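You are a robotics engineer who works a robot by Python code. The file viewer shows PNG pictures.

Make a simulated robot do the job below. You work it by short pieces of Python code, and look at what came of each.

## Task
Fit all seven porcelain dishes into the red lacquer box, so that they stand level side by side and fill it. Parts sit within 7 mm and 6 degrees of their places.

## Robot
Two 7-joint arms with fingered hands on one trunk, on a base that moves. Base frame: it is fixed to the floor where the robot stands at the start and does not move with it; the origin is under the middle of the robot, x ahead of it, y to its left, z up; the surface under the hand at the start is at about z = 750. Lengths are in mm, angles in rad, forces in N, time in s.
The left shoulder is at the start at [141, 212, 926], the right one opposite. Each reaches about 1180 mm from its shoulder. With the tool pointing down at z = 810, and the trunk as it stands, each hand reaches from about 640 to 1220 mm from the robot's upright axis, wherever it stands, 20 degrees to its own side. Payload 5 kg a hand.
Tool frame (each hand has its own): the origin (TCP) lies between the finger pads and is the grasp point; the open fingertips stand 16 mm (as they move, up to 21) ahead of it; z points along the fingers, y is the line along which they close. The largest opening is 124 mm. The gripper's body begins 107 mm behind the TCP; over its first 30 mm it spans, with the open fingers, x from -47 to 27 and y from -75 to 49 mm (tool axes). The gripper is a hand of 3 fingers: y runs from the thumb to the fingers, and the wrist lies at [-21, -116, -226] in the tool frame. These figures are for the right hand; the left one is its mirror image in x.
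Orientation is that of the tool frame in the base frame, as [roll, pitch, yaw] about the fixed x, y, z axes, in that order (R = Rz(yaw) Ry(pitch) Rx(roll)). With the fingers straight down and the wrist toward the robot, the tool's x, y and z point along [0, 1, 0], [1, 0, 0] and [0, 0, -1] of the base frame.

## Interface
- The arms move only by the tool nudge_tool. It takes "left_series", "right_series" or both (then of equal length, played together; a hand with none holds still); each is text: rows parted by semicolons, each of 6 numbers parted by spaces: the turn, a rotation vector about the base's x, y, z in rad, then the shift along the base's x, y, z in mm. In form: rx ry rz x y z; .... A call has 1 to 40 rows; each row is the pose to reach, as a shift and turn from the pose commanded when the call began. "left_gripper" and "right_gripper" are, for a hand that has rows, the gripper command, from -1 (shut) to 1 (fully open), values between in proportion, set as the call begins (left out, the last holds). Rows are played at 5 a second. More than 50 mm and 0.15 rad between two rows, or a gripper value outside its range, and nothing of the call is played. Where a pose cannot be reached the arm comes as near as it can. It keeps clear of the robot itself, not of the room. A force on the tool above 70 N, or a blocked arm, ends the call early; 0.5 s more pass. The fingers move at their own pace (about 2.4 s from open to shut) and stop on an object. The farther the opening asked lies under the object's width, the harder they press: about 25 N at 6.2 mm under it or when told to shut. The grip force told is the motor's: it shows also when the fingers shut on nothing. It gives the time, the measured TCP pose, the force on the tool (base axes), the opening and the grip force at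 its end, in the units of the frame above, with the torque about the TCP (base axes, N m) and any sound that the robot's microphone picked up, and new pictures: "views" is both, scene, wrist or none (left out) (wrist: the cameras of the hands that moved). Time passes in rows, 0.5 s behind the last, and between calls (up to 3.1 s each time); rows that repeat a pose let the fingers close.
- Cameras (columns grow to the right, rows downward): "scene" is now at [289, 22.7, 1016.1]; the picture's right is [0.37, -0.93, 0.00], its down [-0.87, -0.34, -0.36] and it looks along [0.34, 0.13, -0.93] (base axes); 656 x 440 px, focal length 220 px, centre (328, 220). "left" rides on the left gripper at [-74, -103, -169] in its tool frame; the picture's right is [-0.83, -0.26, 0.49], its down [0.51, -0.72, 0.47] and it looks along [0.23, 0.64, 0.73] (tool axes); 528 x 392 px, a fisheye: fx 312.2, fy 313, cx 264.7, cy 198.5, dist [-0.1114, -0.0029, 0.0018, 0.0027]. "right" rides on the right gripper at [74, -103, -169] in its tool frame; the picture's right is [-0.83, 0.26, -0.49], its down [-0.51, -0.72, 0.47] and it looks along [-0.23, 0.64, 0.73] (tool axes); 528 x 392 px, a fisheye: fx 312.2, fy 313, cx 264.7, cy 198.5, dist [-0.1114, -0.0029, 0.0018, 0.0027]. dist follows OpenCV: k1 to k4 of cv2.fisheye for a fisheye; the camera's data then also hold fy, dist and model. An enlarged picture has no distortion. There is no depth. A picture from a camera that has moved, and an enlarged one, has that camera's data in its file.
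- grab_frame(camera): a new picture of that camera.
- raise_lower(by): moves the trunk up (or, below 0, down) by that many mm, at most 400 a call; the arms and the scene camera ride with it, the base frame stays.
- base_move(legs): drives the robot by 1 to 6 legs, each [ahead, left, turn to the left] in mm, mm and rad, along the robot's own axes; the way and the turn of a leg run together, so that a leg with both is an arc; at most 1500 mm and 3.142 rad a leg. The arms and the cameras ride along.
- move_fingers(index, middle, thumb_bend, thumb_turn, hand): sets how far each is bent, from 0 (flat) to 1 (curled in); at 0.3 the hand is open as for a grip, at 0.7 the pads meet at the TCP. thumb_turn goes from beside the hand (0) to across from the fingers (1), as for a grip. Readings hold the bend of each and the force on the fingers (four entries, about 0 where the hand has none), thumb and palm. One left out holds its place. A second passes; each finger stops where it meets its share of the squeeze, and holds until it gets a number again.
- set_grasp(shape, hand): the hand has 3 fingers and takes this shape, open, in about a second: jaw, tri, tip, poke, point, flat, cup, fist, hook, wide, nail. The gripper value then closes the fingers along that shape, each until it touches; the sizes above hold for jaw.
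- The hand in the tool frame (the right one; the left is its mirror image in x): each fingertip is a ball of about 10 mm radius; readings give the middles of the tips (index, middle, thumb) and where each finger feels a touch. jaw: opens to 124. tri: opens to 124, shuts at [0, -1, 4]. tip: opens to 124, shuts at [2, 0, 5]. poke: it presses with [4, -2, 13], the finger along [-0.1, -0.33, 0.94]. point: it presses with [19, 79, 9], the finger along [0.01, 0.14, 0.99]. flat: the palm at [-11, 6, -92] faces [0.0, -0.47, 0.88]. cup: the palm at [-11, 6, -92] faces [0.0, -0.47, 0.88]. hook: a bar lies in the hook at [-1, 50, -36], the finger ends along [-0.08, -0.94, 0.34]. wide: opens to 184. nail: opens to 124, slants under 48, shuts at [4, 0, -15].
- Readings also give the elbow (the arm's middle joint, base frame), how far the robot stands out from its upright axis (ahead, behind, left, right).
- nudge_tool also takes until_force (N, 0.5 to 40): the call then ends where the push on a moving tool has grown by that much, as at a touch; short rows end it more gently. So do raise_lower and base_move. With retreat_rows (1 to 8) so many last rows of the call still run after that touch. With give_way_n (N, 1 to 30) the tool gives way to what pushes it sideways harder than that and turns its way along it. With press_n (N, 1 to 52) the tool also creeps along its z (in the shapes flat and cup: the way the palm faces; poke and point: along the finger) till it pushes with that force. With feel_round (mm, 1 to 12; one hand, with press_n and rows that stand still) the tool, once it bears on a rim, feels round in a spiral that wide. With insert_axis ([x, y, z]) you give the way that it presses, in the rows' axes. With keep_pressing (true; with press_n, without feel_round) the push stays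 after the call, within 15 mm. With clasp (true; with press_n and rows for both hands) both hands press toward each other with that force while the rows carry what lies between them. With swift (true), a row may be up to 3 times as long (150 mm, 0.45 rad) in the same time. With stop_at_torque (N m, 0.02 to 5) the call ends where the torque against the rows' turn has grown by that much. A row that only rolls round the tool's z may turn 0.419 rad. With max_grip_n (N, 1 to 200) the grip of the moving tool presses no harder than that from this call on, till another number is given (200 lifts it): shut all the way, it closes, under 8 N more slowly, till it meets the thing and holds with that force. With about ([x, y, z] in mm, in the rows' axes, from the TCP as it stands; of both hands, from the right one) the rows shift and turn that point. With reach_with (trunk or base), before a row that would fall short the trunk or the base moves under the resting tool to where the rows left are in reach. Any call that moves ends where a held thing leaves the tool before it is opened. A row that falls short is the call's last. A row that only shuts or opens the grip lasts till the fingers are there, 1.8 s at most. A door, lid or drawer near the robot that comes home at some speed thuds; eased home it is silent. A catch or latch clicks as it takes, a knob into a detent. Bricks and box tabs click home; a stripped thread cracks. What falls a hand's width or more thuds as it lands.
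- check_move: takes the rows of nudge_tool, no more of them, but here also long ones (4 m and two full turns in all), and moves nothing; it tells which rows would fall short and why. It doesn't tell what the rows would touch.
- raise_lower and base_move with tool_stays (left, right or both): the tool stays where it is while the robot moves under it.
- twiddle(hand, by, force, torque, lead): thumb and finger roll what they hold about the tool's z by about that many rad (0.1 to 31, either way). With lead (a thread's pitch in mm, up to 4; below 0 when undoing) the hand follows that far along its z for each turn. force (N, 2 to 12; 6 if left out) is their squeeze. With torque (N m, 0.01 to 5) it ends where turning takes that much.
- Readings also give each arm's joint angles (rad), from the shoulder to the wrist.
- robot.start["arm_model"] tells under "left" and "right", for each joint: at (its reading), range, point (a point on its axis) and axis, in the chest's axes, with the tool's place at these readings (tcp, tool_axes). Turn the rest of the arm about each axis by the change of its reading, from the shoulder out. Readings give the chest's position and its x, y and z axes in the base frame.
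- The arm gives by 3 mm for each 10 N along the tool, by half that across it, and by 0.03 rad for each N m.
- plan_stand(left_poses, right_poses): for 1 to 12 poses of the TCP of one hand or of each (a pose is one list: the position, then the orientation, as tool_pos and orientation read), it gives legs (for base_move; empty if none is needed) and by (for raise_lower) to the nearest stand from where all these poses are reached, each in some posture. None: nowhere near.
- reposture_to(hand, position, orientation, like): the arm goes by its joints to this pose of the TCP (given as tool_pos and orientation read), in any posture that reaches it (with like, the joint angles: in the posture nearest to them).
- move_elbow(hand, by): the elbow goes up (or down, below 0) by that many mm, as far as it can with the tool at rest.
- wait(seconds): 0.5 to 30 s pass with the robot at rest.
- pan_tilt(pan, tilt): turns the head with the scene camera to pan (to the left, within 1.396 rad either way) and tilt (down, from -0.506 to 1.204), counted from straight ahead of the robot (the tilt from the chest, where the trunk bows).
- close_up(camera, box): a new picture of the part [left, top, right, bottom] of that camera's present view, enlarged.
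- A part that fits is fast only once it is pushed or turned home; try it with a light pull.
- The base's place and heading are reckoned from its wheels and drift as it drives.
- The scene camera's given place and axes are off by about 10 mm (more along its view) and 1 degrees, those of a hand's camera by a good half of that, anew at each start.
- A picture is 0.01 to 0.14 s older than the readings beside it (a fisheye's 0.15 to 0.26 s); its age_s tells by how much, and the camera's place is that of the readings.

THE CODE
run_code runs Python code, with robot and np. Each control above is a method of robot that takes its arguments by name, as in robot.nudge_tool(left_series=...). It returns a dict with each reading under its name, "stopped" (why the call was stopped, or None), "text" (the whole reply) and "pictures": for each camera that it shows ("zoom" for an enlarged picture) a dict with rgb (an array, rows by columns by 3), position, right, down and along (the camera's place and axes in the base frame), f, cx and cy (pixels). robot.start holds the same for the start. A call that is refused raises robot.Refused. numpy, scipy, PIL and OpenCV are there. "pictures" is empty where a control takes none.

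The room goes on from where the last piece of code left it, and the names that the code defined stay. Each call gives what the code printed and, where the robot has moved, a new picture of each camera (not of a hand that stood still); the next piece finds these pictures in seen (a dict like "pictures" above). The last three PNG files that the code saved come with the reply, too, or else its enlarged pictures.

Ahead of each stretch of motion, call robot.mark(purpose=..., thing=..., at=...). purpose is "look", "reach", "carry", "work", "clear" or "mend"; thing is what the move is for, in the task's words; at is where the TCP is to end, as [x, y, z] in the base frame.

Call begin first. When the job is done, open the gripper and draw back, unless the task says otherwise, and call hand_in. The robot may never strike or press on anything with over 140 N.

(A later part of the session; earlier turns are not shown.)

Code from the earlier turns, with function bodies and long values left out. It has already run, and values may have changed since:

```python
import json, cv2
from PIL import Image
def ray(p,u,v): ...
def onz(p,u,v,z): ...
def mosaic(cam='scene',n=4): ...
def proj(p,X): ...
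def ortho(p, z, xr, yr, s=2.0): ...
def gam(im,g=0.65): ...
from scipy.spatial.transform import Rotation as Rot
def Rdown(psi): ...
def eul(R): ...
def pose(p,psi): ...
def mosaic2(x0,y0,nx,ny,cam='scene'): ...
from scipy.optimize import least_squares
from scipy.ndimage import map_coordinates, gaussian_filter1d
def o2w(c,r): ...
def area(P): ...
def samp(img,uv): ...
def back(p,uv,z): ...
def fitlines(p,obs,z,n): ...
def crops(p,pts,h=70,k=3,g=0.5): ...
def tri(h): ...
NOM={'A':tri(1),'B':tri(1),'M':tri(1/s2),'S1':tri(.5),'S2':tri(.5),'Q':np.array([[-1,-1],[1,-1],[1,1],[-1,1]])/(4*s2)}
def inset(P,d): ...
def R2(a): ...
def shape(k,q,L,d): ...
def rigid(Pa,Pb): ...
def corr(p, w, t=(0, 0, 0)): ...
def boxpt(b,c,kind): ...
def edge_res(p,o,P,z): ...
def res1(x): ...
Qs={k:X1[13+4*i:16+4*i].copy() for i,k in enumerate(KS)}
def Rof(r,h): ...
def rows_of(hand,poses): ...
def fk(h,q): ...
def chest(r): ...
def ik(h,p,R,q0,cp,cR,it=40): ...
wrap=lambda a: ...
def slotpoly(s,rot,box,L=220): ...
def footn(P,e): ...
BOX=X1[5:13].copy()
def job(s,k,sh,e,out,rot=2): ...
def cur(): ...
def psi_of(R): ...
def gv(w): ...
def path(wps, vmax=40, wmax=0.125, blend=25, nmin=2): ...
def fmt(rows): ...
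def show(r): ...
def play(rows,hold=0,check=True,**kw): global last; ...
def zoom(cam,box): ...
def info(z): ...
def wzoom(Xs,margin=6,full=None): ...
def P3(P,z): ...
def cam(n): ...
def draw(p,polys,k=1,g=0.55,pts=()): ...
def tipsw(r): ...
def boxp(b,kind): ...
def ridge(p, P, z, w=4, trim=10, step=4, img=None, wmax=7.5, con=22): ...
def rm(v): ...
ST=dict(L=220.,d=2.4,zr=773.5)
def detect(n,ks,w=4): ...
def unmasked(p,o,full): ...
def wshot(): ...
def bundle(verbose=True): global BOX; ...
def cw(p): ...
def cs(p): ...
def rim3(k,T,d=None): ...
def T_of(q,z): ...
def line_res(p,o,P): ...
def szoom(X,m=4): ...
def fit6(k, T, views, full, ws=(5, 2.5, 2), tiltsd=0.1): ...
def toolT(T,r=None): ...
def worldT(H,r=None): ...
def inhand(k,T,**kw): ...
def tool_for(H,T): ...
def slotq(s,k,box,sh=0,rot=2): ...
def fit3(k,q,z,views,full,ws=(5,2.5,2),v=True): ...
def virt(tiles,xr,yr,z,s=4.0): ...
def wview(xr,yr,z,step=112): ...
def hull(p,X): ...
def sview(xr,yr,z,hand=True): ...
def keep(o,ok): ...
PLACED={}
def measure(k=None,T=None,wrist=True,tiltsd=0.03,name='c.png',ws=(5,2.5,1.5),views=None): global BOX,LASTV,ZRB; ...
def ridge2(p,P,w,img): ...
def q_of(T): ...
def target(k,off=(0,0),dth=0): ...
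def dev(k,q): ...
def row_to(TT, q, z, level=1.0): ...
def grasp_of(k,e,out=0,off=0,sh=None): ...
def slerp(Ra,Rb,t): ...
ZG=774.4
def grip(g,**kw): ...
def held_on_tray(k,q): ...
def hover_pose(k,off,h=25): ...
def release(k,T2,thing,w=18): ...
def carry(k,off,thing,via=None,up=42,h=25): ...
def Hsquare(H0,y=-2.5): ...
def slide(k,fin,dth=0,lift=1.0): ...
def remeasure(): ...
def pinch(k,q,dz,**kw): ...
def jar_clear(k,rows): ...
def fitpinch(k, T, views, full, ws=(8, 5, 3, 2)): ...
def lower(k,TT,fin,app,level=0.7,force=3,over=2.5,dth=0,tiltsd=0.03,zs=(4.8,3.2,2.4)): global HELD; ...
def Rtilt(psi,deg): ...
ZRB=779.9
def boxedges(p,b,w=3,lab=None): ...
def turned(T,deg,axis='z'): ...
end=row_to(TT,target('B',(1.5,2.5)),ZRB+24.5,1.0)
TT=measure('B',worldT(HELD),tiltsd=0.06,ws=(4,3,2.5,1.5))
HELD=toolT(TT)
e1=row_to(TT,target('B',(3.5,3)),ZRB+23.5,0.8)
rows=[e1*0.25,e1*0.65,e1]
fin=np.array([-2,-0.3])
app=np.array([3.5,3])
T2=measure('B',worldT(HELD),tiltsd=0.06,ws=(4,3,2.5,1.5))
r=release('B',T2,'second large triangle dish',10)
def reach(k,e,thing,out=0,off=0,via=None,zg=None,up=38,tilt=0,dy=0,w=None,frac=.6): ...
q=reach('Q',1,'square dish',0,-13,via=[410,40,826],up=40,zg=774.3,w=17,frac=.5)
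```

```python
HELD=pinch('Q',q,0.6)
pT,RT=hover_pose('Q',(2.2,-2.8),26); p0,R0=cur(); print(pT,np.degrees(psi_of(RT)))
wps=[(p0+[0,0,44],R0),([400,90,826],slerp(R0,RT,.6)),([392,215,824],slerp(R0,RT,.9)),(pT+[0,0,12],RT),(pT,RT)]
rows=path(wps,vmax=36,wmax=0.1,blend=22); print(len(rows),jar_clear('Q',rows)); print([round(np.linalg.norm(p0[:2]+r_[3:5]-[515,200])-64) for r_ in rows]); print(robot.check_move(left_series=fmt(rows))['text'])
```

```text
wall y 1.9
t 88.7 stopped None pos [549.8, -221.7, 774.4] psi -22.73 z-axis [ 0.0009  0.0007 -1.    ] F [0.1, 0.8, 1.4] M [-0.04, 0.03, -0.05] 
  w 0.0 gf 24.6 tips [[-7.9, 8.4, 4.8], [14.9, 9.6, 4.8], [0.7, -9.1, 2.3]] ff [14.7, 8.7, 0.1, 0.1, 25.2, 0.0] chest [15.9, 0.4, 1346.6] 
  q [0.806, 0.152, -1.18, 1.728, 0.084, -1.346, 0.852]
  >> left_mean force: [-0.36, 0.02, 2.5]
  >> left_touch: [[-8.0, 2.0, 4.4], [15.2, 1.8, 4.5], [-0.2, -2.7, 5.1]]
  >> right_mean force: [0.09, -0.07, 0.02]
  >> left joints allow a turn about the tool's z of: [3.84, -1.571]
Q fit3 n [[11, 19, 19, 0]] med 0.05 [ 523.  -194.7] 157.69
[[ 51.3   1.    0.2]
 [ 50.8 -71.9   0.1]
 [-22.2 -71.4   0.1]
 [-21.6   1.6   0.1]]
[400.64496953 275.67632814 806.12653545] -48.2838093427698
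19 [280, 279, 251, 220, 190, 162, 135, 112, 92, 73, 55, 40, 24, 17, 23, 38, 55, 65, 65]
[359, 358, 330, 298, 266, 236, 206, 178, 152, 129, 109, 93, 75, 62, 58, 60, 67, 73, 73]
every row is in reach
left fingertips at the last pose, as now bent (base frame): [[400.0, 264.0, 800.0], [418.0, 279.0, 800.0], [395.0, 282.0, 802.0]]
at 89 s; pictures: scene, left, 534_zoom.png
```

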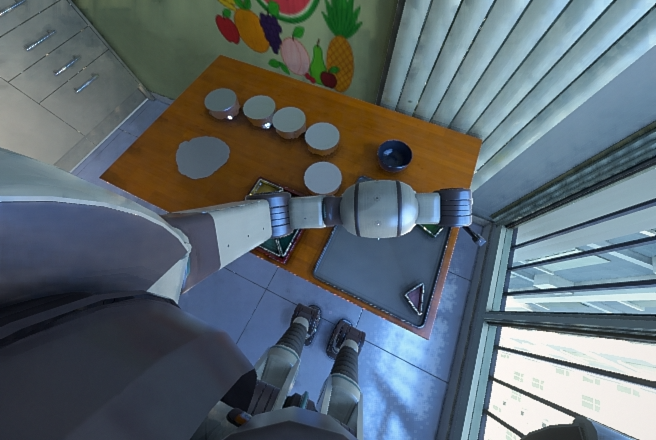

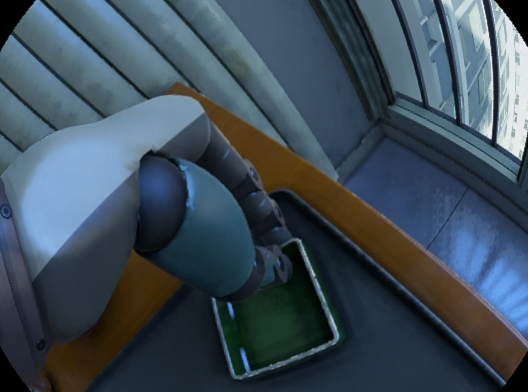

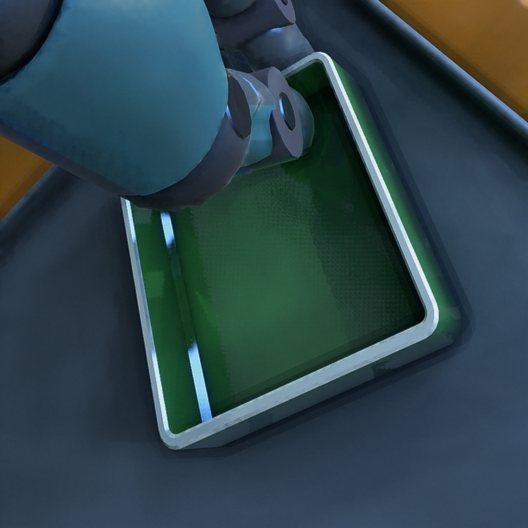

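```python
wps=[(p0+[0,0,44],R0),([388,90,826],slerp(R0,RT,.6)),([382,215,824],slerp(R0,RT,.9)),(pT+[0,0,12],RT),(pT,RT)]
rows=path(wps,vmax=36,wmax=0.1,blend=22); print(min(jar_clear('Q',rows)))
robot.mark(purpose='carry',thing='square dish',at=(pT+[-3,4,-26]).round().tolist())
r=play(rows,hold=1)
import copy
def snap(): return (BOX.copy(),copy.deepcopy(PLACED),ZRB)
def restore(s):
    global BOX,PLACED,ZRB
    BOX,PLACED,ZRB=s[0].copy(),copy.deepcopy(s[1]),s[2]
SN=snap()
TT=measure('Q',worldT(HELD),ws=(4,3,2.5,1.5)); print(rim3('Q',toolT(TT)).round(1))
```

```text
28
t 92.9 stopped None pos [401.5, 275.3, 804.8] psi -47.94 z-axis [ 0.0001 -0.0061 -1.    ] F [0.1, 0.3, -0.7] M [-0.04, -0.02, 0.0] 
  w 0.0 gf 24.7 tips [[-7.0, 8.1, 4.8], [15.6, 7.6, 4.7], [1.2, -8.9, 3.1]] ff [15.1, 8.5, 0.1, 0.0, 23.5, 0.1] chest [16.1, 0.4, 1346.6] 
  q [0.632, 1.396, -1.127, 2.244, 0.77, -0.487, 0.225]
  >> left_touch: [[-7.0, 2.1, 4.6], [14.5, 0.2, 4.6], [0.7, -0.7, 3.1]]
  >> left joints allow a turn about the tool's z of: [0.0, -1.92]
n [(0, 'held', 26), (0, 'ot', 41), (0, 'M', 21), (0, 'P', 79), (0, 'S1', 54), (0, 'A', 153), (0, 'B', 153), (1, 'held', 48), (1, 'ot', 93), (1, 'M', 29), (1, 'P', 28), (1, 'S1', 45), (1, 'A', 137), (1, 'B', 153)]
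cam d [-0.  -0.   0.2] [ 0.   -0.02  0.13] [-0.3  0.   0.1] box [330.7 316.6] -2.95 moved [-0.5 -0.7] ZRB 779.6
 placed M ([1.7, 0.9], -0.1)
 placed P ([2.5, 0.8], 0.21)
 placed S1 ([1.1, 1.7], 0.28)
 placed A ([1.4, 2.4], 0.31)
 placed B ([-1.6, -1.2], 0.54)
 held Q [387.8 311.7 804.2] rpy [ -1.22  -0.63 133.6 ] sd [0.71 0.65 0.68] [0.92 0.75 0.39] rim z [804.5 805.3 803.8 803. ] dev ([2.3, -2.0], 1.55)
[[ 51.6  -0.7   0.1]
 [ 49.7 -73.6  -1.1]
 [-23.3 -71.7   0.8]
 [-21.3   1.2   1.9]]
at 93 s; pictures: scene, left, c.png
```

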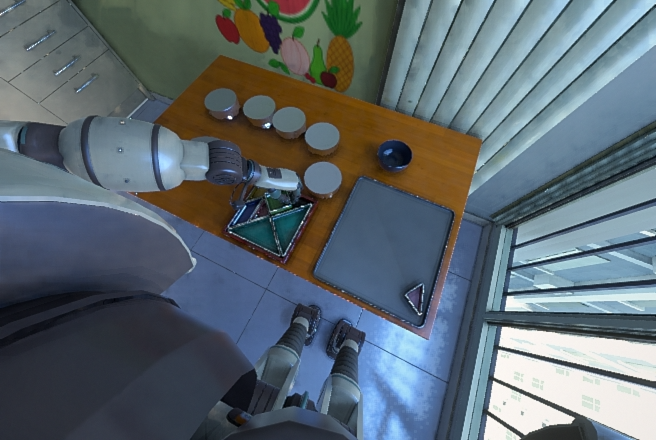

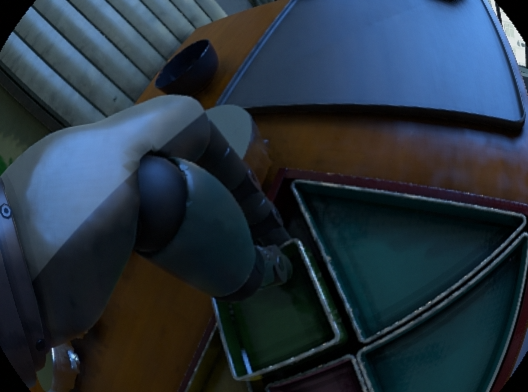

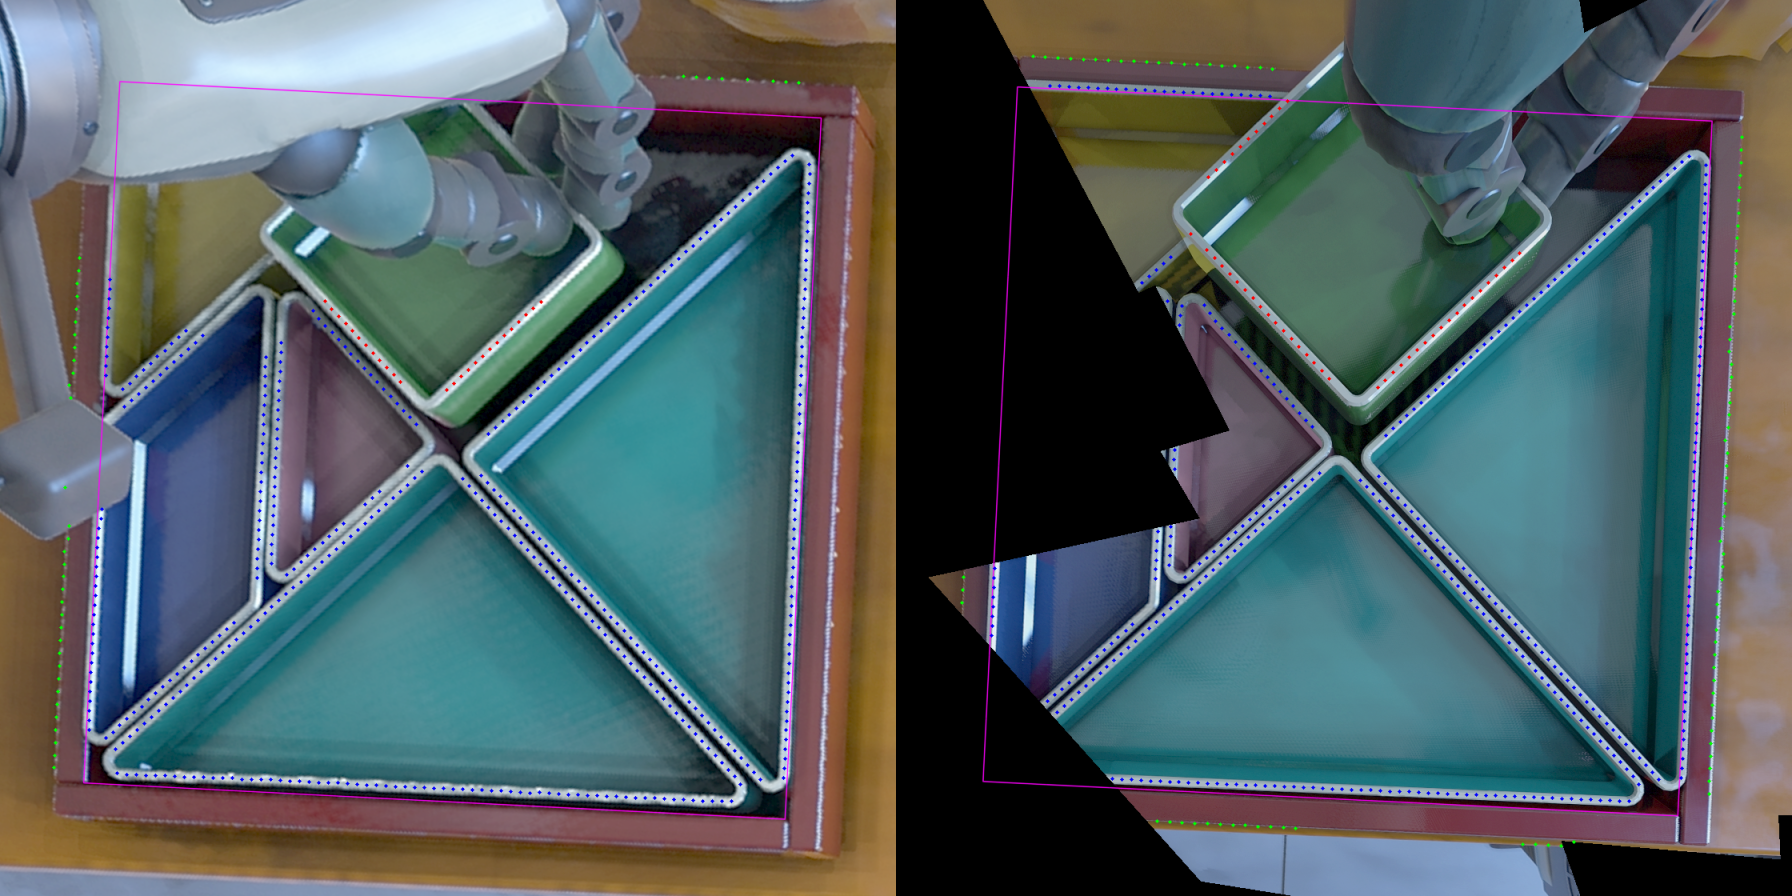

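```python
T2=lower('Q',TT,(-1.2,1.2),(0.2,-1.3),level=0.7,force=2.5,dth=np.radians(0.2))
```

```text
t 96.3 stopped stopped in row 12 (left hand): the force on the tool changed by as much as was asked; the commanded pose now lies on the row's line, as far along as the tool got pos [395.9, 277.8, 780.0] psi -49.37 z-axis [-0.0021 -0.0144 -0.9999] F [0.6, 0.2, 0.8] M [0.01, 0.0, -0.02] 
  w 0.0 gf 24.5 tips [[-7.0, 8.1, 4.8], [15.6, 7.6, 4.7], [1.2, -8.9, 3.1]] ff [14.5, 9.1, 0.0, 0.0, 23.9, 0.0] chest [16.0, 0.4, 1346.7] 
  q [0.616, 1.377, -1.15, 2.196, 0.792, -0.436, 0.161]
  >> left_touch: [[-6.8, 1.7, 5.2], [14.5, 1.0, 5.2], [1.5, -2.0, 4.4]]
  >> left joints allow a turn about the tool's z of: [0.0, -2.094]
  >> stopped in row 12 (left hand): the force on the tool changed by as much as was asked; the commanded pose now lies on the row's line, as far along as the tool got
n [(0, 'held', 18), (0, 'ot', 21), (0, 'M', 16), (0, 'P', 59), (0, 'S1', 20), (0, 'A', 152), (0, 'B', 128), (1, 'held', 31), (1, 'ot', 102), (1, 'M', 49), (1, 'P', 21), (1, 'S1', 22), (1, 'A', 132), (1, 'B', 133)]
cam d [-0.  -0.   0.3] [-0.04  0.16  0.07] [0.4 0.  1.6] box [329.7 316.6] -2.97 moved [-0.9 -0. ] ZRB 779.5
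 placed M ([2.1, 1.0], -0.07)
 placed P ([3.4, 0.8], 0.15)
 placed S1 ([2.4, 1.7], -0.1)
 placed A ([2.4, 2.5], 0.29)
 placed B ([-0.7, -1.1], 0.55)
 held Q [383.4 314.9 779.4] rpy [ -0.21  -0.07 131.73] sd [0.73 0.71 0.7 ] [1.04 1.01 0.58] rim z [779.5 779.6 779.3 779.2] dev ([-1.3, 1.2], -0.3)
at 96 s; pictures: scene, left, c.png
```

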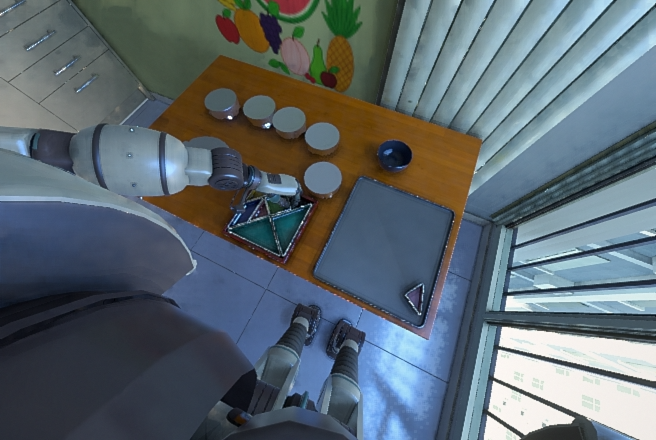

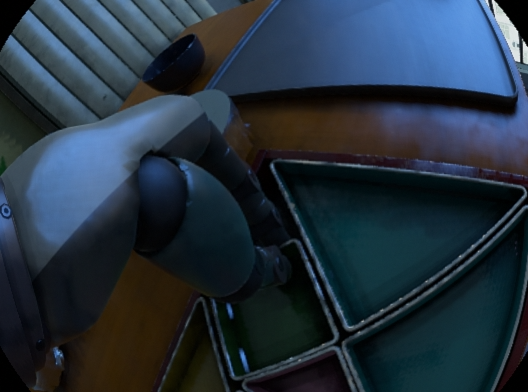

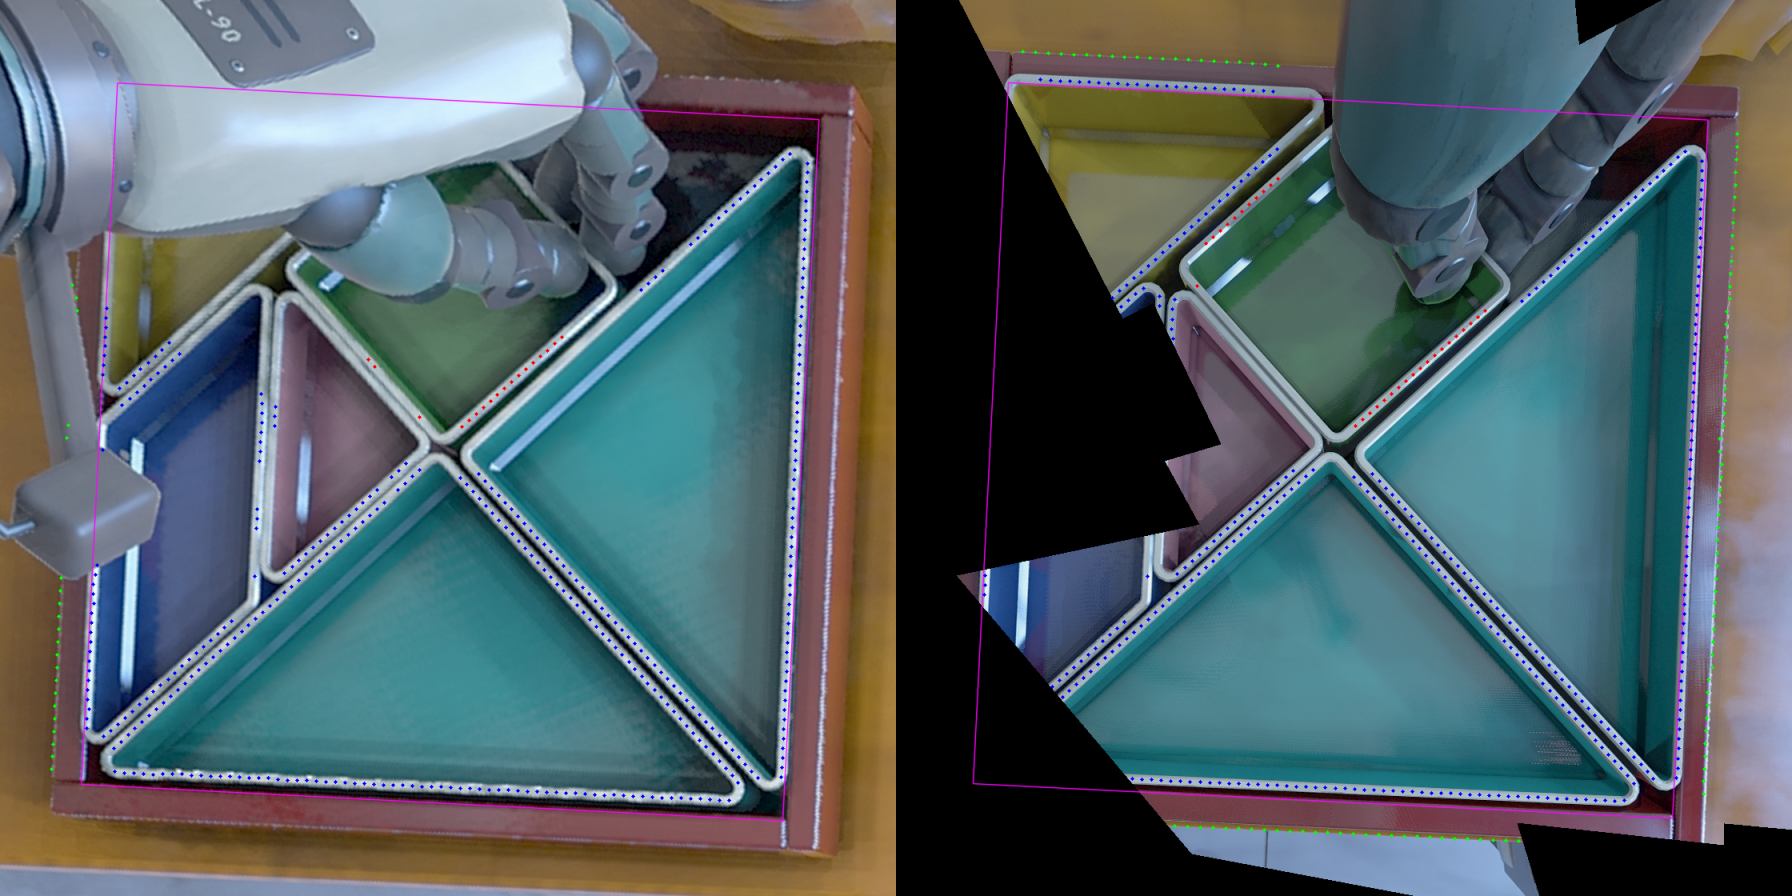

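```python
def lidpts(p,c,r,z):
    out=[]; lab=cv2.cvtColor(p['rgb'],cv2.COLOR_RGB2LAB).astype(float); o=np.arange(-8,8,.1)
    for a in np.radians(np.arange(0,360,6)):
        d=np.array([np.cos(a),np.sin(a)]); X=P3(c+(r+o)[:,None]*d,z); uv=proj(p,X)
        pr=np.stack([samp(lab[...,j],uv) for j in range(3)],-1); g=np.linalg.norm(gaussian_filter1d(pr,4,axis=0,order=1),axis=1)
        out.append(uv[np.argmax(g)])
    return np.array(out)
jx=np.array([517,208,64,809.])
for it in range(3):
    ob=[(cam(n),lidpts(cam(n),jx[:2],jx[2],jx[3])) for n in('M0','M1')]
    s=least_squares(lambda v:np.concatenate([np.linalg.norm(back(p,o,v[3])[:,:2]-v[:2],axis=1)-v[2] for p,o in ob]),jx,loss='cauchy',f_scale=.5); jx=s.x
print('jar',jx.round(1),np.median(np.abs(s.fun)).round(2))
p0,R0=cur()
for e in(0,1):
    g,pg=grasp_of('S2',e); Rg=Rtilt(pg,2)
    rows=path([(p0+[0,0,40],R0),([370,60,822],slerp(R0,Rg,.5)),(np.r_[g,815],Rg),(np.r_[g,775],Rg)],vmax=38,wmax=0.14,blend=14)
    print(e,g.round(),np.degrees(pg).round(),len(rows),robot.check_move(left_series=fmt(rows))['text'][:300])
```

```text
jar [519.3 202.   64.7 813.7] 0.09
0 [ 247. -193.] -218.0 26 every row is in reach
left fingertips at the last pose, as now bent (base frame): [[246.0, -182.0, 771.0], [232.0, -199.0, 771.0], [254.0, -198.0, 772.0]]
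1 [ 267. -223.] -83.0 18 every row is in reach
left fingertips at the last pose, as now bent (base frame): [[262.0, -231.0, 771.0], [284.0, -228.0, 771.0], [268.0, -213.0, 772.0]]
at 96 s; pictures: scene
```

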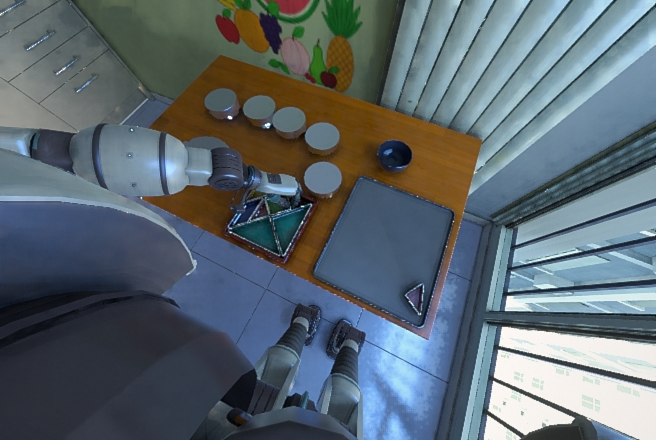

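```python
r=release('Q',T2,'square dish',11)
assert r['left_gripper_width']>5
def reach2(k,e,thing,via,zg,tilt,w):
    g,pg=grasp_of(k,e); p0,R0=cur(); Rg=Rtilt(pg,tilt)
    robot.mark(purpose='reach',thing=thing,at=np.r_[g,zg].round().tolist())
    rows=path([(p0+[0,0,42],R0),(via,slerp(R0,Rg,.5)),(np.r_[g,zg+40],Rg),(np.r_[g,zg],Rg)],vmax=38,wmax=0.135,blend=12)
    print((rows[[0,1,2,3,-4,-3,-2,-1],3:]+p0).round().tolist(),np.degrees(rows[[0,1,2,3,-4,-3,-2,-1],2]).round())
    r=play(rows,left_gripper=gv(w))
    full=wshot(); zw=wzoom(rim3(k,T_of(Qs[k],ST['zr']),-10),full=full)
    q=fit3(k,Qs[k],ST['zr'],[(zw,'w')],full); print(rim3(k,toolT(T_of(q,ST['zr']))).round(1)); return q
q=reach2('S2',0,'last small triangle dish',[340,50,822],775.0,2,17)
```

```text
t 97.8 stopped None pos [395.9, 277.8, 780.0] psi -49.37 z-axis [-0.0021 -0.0144 -0.9999] F [0.7, -0.2, 0.0] M [0.04, 0.0, -0.01] 
  w 14.3 gf 0.1 tips [[-8.2, 14.5, 4.5], [15.5, 16.0, 5.4], [0.1, -19.5, 3.2]] ff [0.1, 0.0, 0.1, 0.1, 0.4, 0.0] chest [16.0, 0.4, 1346.7] 
  q [0.616, 1.377, -1.15, 2.196, 0.794, -0.438, 0.161]
  >> left_mean force: [0.39, 0.1, 0.78]
  >> left_touch: [-, -, [-4.6, -22.5, 15.1]]
  >> right_mean force: [-0.12, 0.33, 0.04]
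  >> left joints allow a turn about the tool's z of: [0.0, -2.094]
[[396.0, 278.0, 790.0], [396.0, 277.0, 815.0], [391.0, 259.0, 822.0], [386.0, 238.0, 822.0], [252.0, -179.0, 815.0], [247.0, -193.0, 802.0], [247.0, -193.0, 782.0], [247.0, -193.0, 775.0]] [   0.   -0.   -7.  -15. -163. -168. -168. -168.]
t 103.7 stopped None pos [248.3, -193.3, 775.7] psi -217.36 z-axis [-0.0266  0.0254 -0.9993] F [0.6, 0.0, 0.4] M [0.0, -0.04, -0.03] 
  w 15.6 gf 0.0 tips [[-8.3, 18.1, 4.3], [16.0, 17.9, 5.2], [0.1, -20.7, 4.1]] ff [0.1, 0.0, 0.0, 0.0, 0.3, 0.0] chest [16.2, 0.1, 1346.6] 
  q [1.131, -0.049, -1.712, 1.662, 1.484, -1.84, -1.943]
  >> left joints allow a turn about the tool's z of: [1.571, -3.665]
S2 fit3 n [[0, 10, 18]] med 0.05 [ 266.7 -205.6] 7.27
[[-25.1   1.2   1.6]
 [ 44.5   1.6   1.3]
 [-24.6 -68.4  -1. ]]
at 104 s; pictures: scene, left, 584_zoom.png
```

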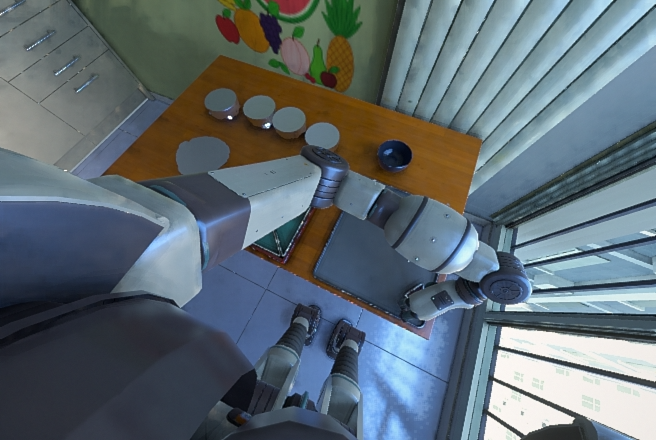

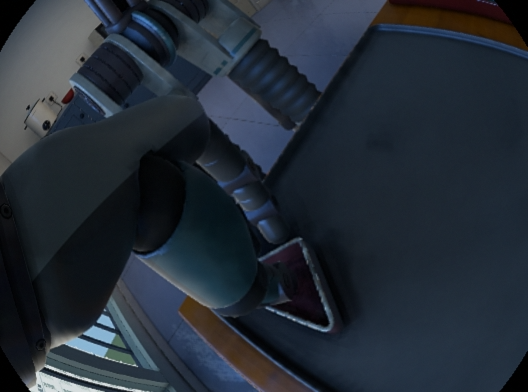

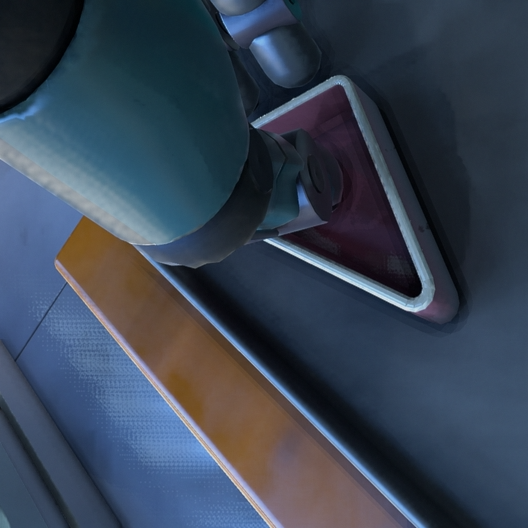

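```python
HELD=pinch('S2',q,0.0,max_grip_n=14)
```

```text
wall y 1.3
t 105.1 stopped None pos [248.3, -191.2, 774.6] psi -217.36 z-axis [-0.0266  0.0254 -0.9993] F [-0.4, 0.7, 0.9] M [0.02, -0.03, -0.01] 
  w 0.0 gf 13.9 tips [[-7.4, 10.1, 3.8], [16.5, 8.0, 5.0], [-0.3, -8.3, 2.5]] ff [7.6, 4.7, 0.0, 0.1, 12.5, 0.1] chest [16.2, 0.4, 1346.5] 
  q [1.131, -0.047, -1.712, 1.663, 1.484, -1.84, -1.941]
  >> left_mean force: [0.15, 0.18, 0.39]
  >> left_touch: [[-6.7, 2.0, 3.4], [16.1, 0.4, 5.1], [-0.1, -1.2, 4.3]]
  >> right_mean force: [0.12, 0.06, 0.17]
  >> left joints allow a turn about the tool's z of: [1.571, -3.665]
S2 fit3 n [[0, 10, 18]] med 0.04 [ 267.4 -204.5] 10.28
[[-23.5   1.4   0.5]
 [ 46.   -1.8   0.1]
 [-26.7 -68.1  -2.1]]
at 105 s; pictures: scene, left, 588_zoom.png
```

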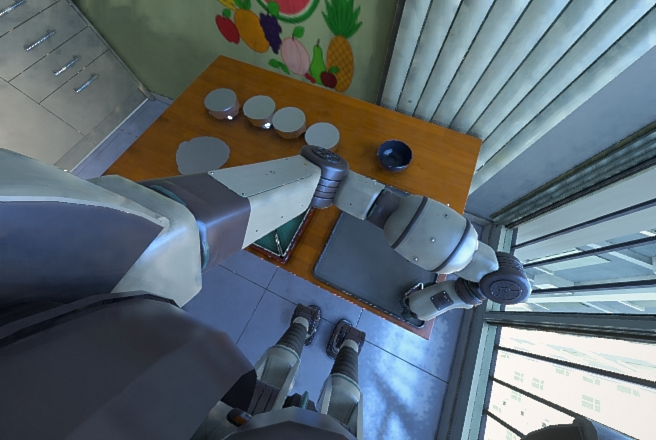

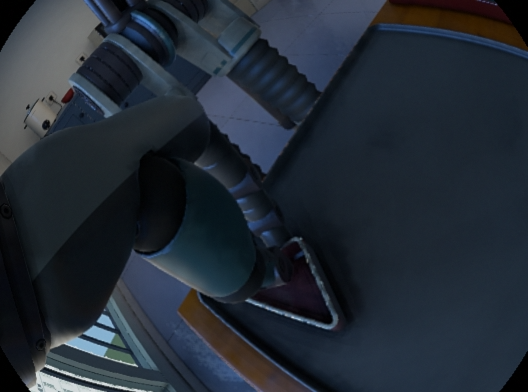

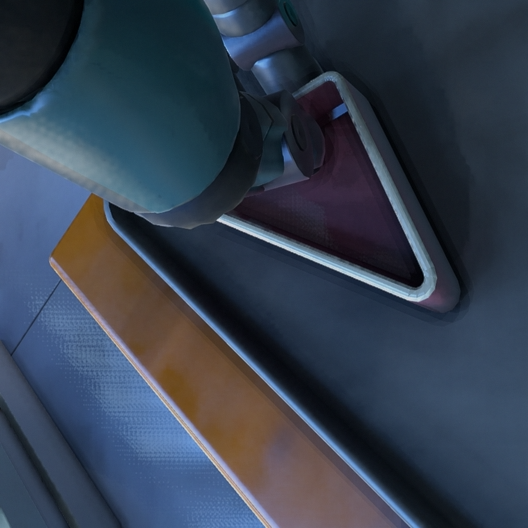

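```python
def tilted(q,alpha,lift):
    # rest pose q on the floor, then tipped about the foot of its far tip, then raised by lift
    T=T_of(q,ZRB); P=rim3('S2',T); t=(P[1]-P[0])/np.linalg.norm(P[1]-P[0]); u=(P[2]-P[0])/np.linalg.norm(P[2]-P[0])
    piv=P[0]+66.9*u-[0,0,20]; D=Rot.from_rotvec(t*np.radians(alpha))
    if D.apply(-u)[2]<0: D=D.inv()
    return (piv+D.apply(T[0]-piv)+[0,0,lift],D.as_matrix()@T[1])
restore(SN); PLACED['Q']=target('Q',(-2.0,1.2),np.radians(-0.3))
Tg=tilted(target('S2',(-1.8,-0.2)),10,25); print(rim3('S2',Tg).round(1))
pT,RT=tool_for(HELD,Tg); p0,R0=cur(); print(pT,np.degrees(psi_of(RT)),RT[:,2])
wps=[(p0+[0,0,46],R0),(pT+[-22,-50,12],slerp(R0,RT,.92)),(pT,RT)]
rows=path(wps,vmax=32,wmax=0.09,blend=20); print(len(rows),min(jar_clear('S2',rows)))
assert min(jar_clear('S2',rows))>15
robot.mark(purpose='carry',thing='last small triangle dish',at=(pT-[0,0,25]).round().tolist())
r=play(rows,hold=1)
SN2=snap()
TT=measure('S2',worldT(HELD),tiltsd=0.05,ws=(4,3,2.5,1.5)); print(rim3('S2',toolT(TT)).round(1))
```

```text
[[388.2 262.3 816.3]
 [434.9 210.7 816.3]
 [439.1 308.3 804.2]]
[404.2609426 245.1423127 816.584118 ] -140.5577865191456 [-0.15904239 -0.13623741 -0.97782661]
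20 14
Traceback (most recent call last):
  File "code72", line 13, in <module>
    assert min(jar_clear('S2',rows))>15
           ^^^^^^^^^^^^^^^^^^^^^^^^^^^^
AssertionError
at 105 s; pictures: none, as the robot has not moved
```

```python
wps=[(p0+[0,0,46],R0),(pT+[-34,-40,12],slerp(R0,RT,.92)),(pT,RT)]
rows=path(wps,vmax=32,wmax=0.09,blend=20); print(len(rows),jar_clear('S2',rows)[-8:])
robot.mark(purpose='carry',thing='last small triangle dish',at=(pT-[0,0,25]).round().tolist())
r=play(rows,hold=1)
SN2=snap()
TT=measure('S2',worldT(HELD),tiltsd=0.05,ws=(4,3,2.5,1.5)); print(rim3('S2',toolT(TT)).round(1))
```

```text
20 [62, 48, 42, 45, 42, 28, 18, 14]
t 109.5 stopped None pos [403.2, 245.3, 817.6] psi -140.95 z-axis [-0.1571 -0.1288 -0.9791] F [0.6, 1.2, 0.0] M [-0.06, 0.01, -0.01] 
  w 0.0 gf 14.6 tips [[-8.0, 9.0, 5.1], [16.5, 8.0, 5.0], [-0.3, -8.3, 2.5]] ff [8.0, 5.4, 0.0, 0.1, 13.6, 0.0] chest [15.9, 0.5, 1346.7] 
  q [1.098, 1.058, -1.358, 1.845, 1.963, -1.412, -1.854]
  >> left_touch: [[-7.9, 1.8, 4.0], [15.2, 0.7, 5.0], [0.7, -1.7, 2.4]]
  >> left joints allow a turn about the tool's z of: [1.745, -1.571]
n [(0, 'held', 2), (0, 'ot', 73), (0, 'M', 100), (0, 'P', 83), (0, 'S1', 35), (0, 'A', 153), (0, 'B', 133), (0, 'Q', 57), (1, 'held', 20), (1, 'it', 18), (1, 'ot', 128), (1, 'M', 101), (1, 'P', 83), (1, 'S1', 38), (1, 'A', 151), (1, 'B', 85), (1, 'Q', 58)]
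cam d [-0.1  0.   0.1] [-0.02  0.17  0.01] [ 0.8 -0.1  2.3] box [331.9 316.7] -2.77 moved [ 0.7 -0.6] ZRB 779.9
 placed M ([0.7, 0.6], -0.11)
 placed P ([1.6, 0.8], -0.04)
 placed S1 ([0.3, 1.8], -0.43)
 placed A ([0.4, 2.5], 0.14)
 placed B ([-2.9, -1.3], 0.36)
 placed Q ([-3.6, 1.2], -0.56)
 held S2 [420.6 260.2 812.9] rpy [ 7.33  6.51 88.07] sd [0.79 1.27 1.78] [2.63 2.56 0.8 ] rim z [817.1 816.4 805.3] dev ([-0.3, 2.8], 0.42)
[[-22.6   1.5   0.8]
 [ 46.9  -2.8   0.7]
 [-26.9 -67.9  -1.5]]
at 110 s; pictures: scene, left, c.png
```

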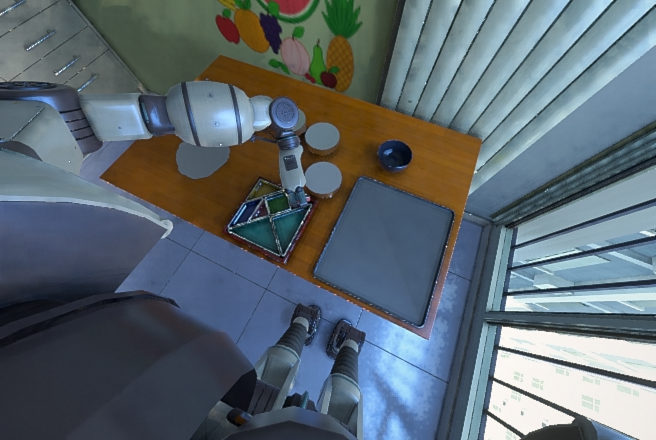

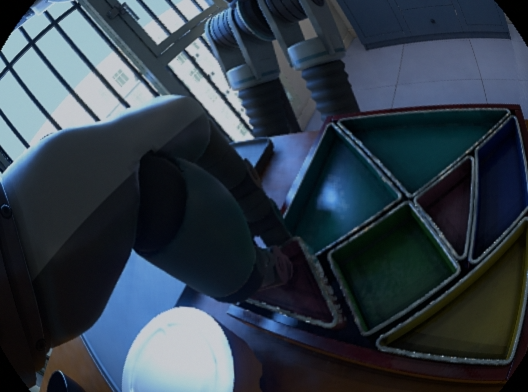

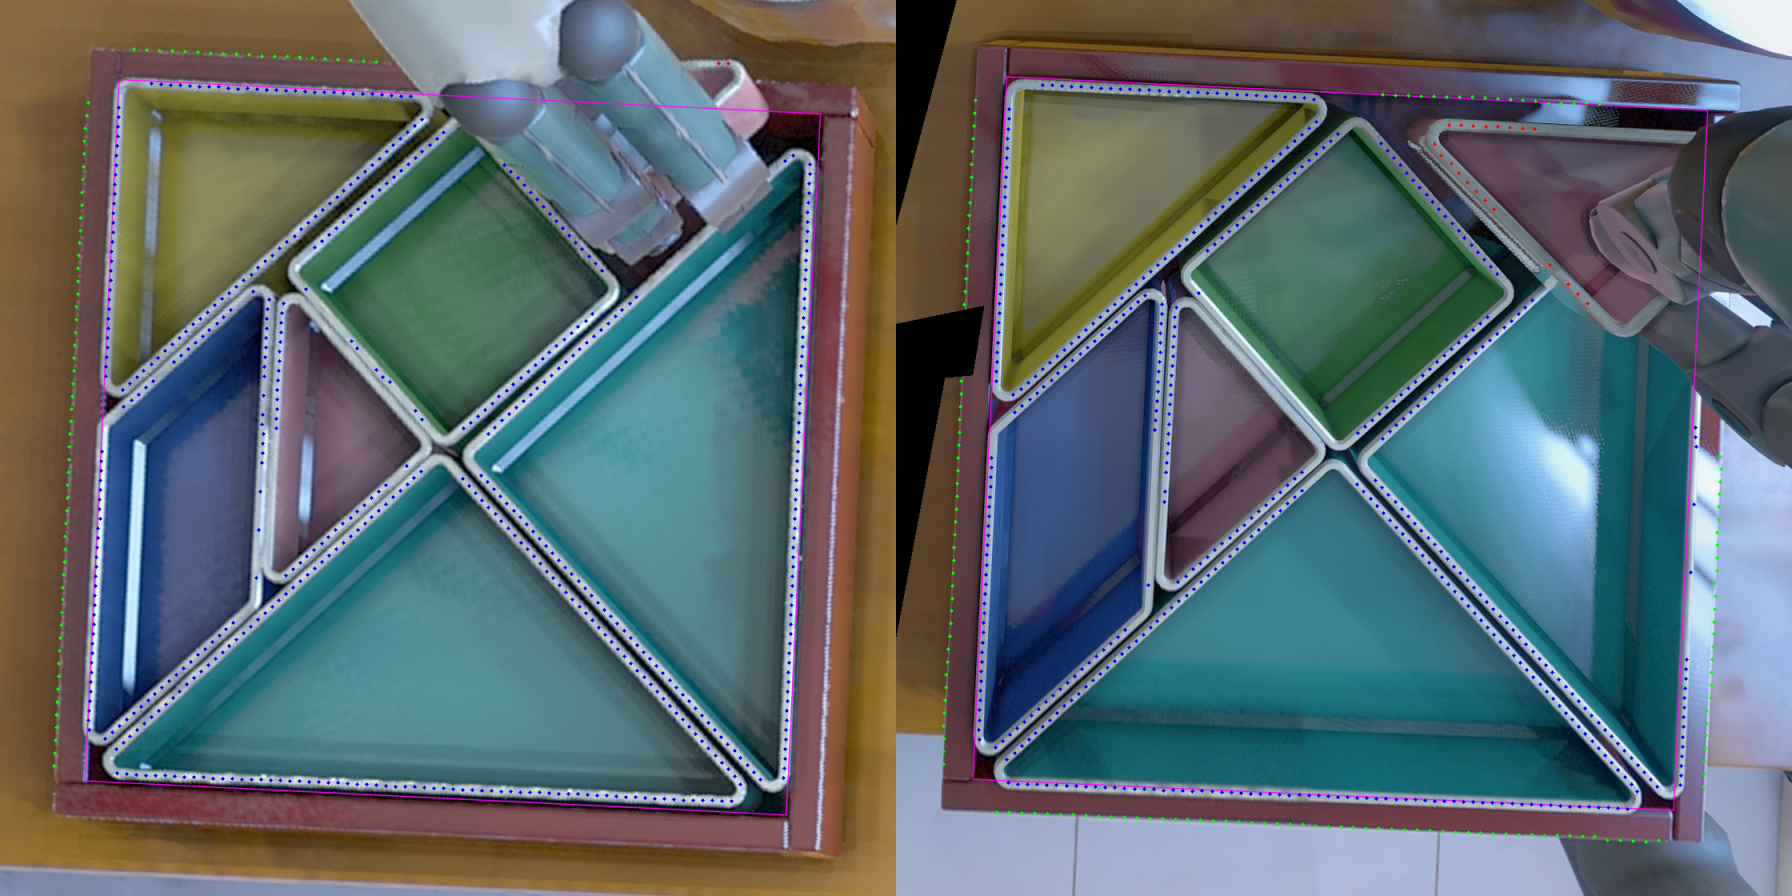

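```python
_draw=draw; CC=[]
def draw(p,*a,**k): CC.append(p); return _draw(p,*a,**k)
TT=measure('S2',TT,tiltsd=0.05,ws=(2.5,1.5),views=LASTV,name='e.png'); CAMS=CC[-2:]; draw=_draw
def contour(k,d=2.4,r=3.0,step=1.5):
    P=inset(NOM[k]*220,d+r); out=[];nr=[]
    for i in range(len(P)):
        a,b,c=P[i-1],P[i],P[(i+1)%len(P)]
        t0=(b-a)/np.linalg.norm(b-a); t1=(c-b)/np.linalg.norm(c-b); a0=np.arctan2(-t0[0],t0[1]); da=wrap(np.arctan2(-t1[0],t1[1])-a0)
        for x in np.linspace(0,da,max(3,int(da*r/step*1.5)))[:-1]: n=np.array([np.cos(a0+x),np.sin(a0+x)]); out.append(b+r*n); nr.append(n)
        n=np.array([t1[1],-t1[0]])
        for s_ in np.arange(0,np.linalg.norm(c-b),step): out.append(b+r*n+t1*s_); nr.append(n)
    return P3(np.array(out),0),P3(np.array(nr),0)
def wire(p,k,T,kk=3,h=200):
    c=proj(p,T[0]).astype(int); pad=400
    im=cv2.copyMakeBorder(gam(p['rgb'],0.5),pad,pad,pad,pad,cv2.BORDER_CONSTANT)[c[1]+pad-h:c[1]+pad+h,c[0]+pad-h:c[0]+pad+h]; im=cv2.resize(im,None,fx=kk,fy=kk,interpolation=cv2.INTER_CUBIC)
    for (X,_),dz,col in((contour(k,2.4,3),0,(255,0,0)),(contour(k,0.9,4.5),-20,(0,255,255))):
        uv=(proj(p,(X+[0,0,dz])@T[1].T+T[0])-c+h)*kk
        for u,v in uv[::2]: cv2.circle(im,(int(u),int(v)),1,col,-1)
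    return im
Image.fromarray(np.hstack([wire(p,'S2',TT,1.6,280) for p in CAMS])).save('c.png')
```

```text
n [(0, 'held', 2), (0, 'ot', 73), (0, 'M', 100), (0, 'P', 84), (0, 'S1', 33), (0, 'A', 153), (0, 'B', 133), (0, 'Q', 57), (1, 'held', 20), (1, 'it', 18), (1, 'ot', 128), (1, 'M', 101), (1, 'P', 83), (1, 'S1', 39), (1, 'A', 152), (1, 'B', 86), (1, 'Q', 58)]
cam d [-0.1  0.   0.1] [-0.03  0.17  0.01] [ 0.8 -0.2  2.3] box [331.9 316.7] -2.77 moved [ 0.1 -0.1] ZRB 779.9
 placed M ([0.7, 0.6], -0.11)
 placed P ([1.6, 0.8], -0.04)
 placed S1 ([0.2, 1.8], -0.45)
 placed A ([0.4, 2.5], 0.13)
 placed B ([-2.9, -1.3], 0.36)
 placed Q ([-3.6, 1.2], -0.54)
 held S2 [420.7 260.1 813.1] rpy [ 7.28  6.48 87.91] sd [0.8  1.28 1.8 ] [2.63 2.56 0.8 ] rim z [817.3 816.6 805.5] dev ([-0.3, 2.8], 0.27)
at 110 s; pictures: e.png, c.png
```

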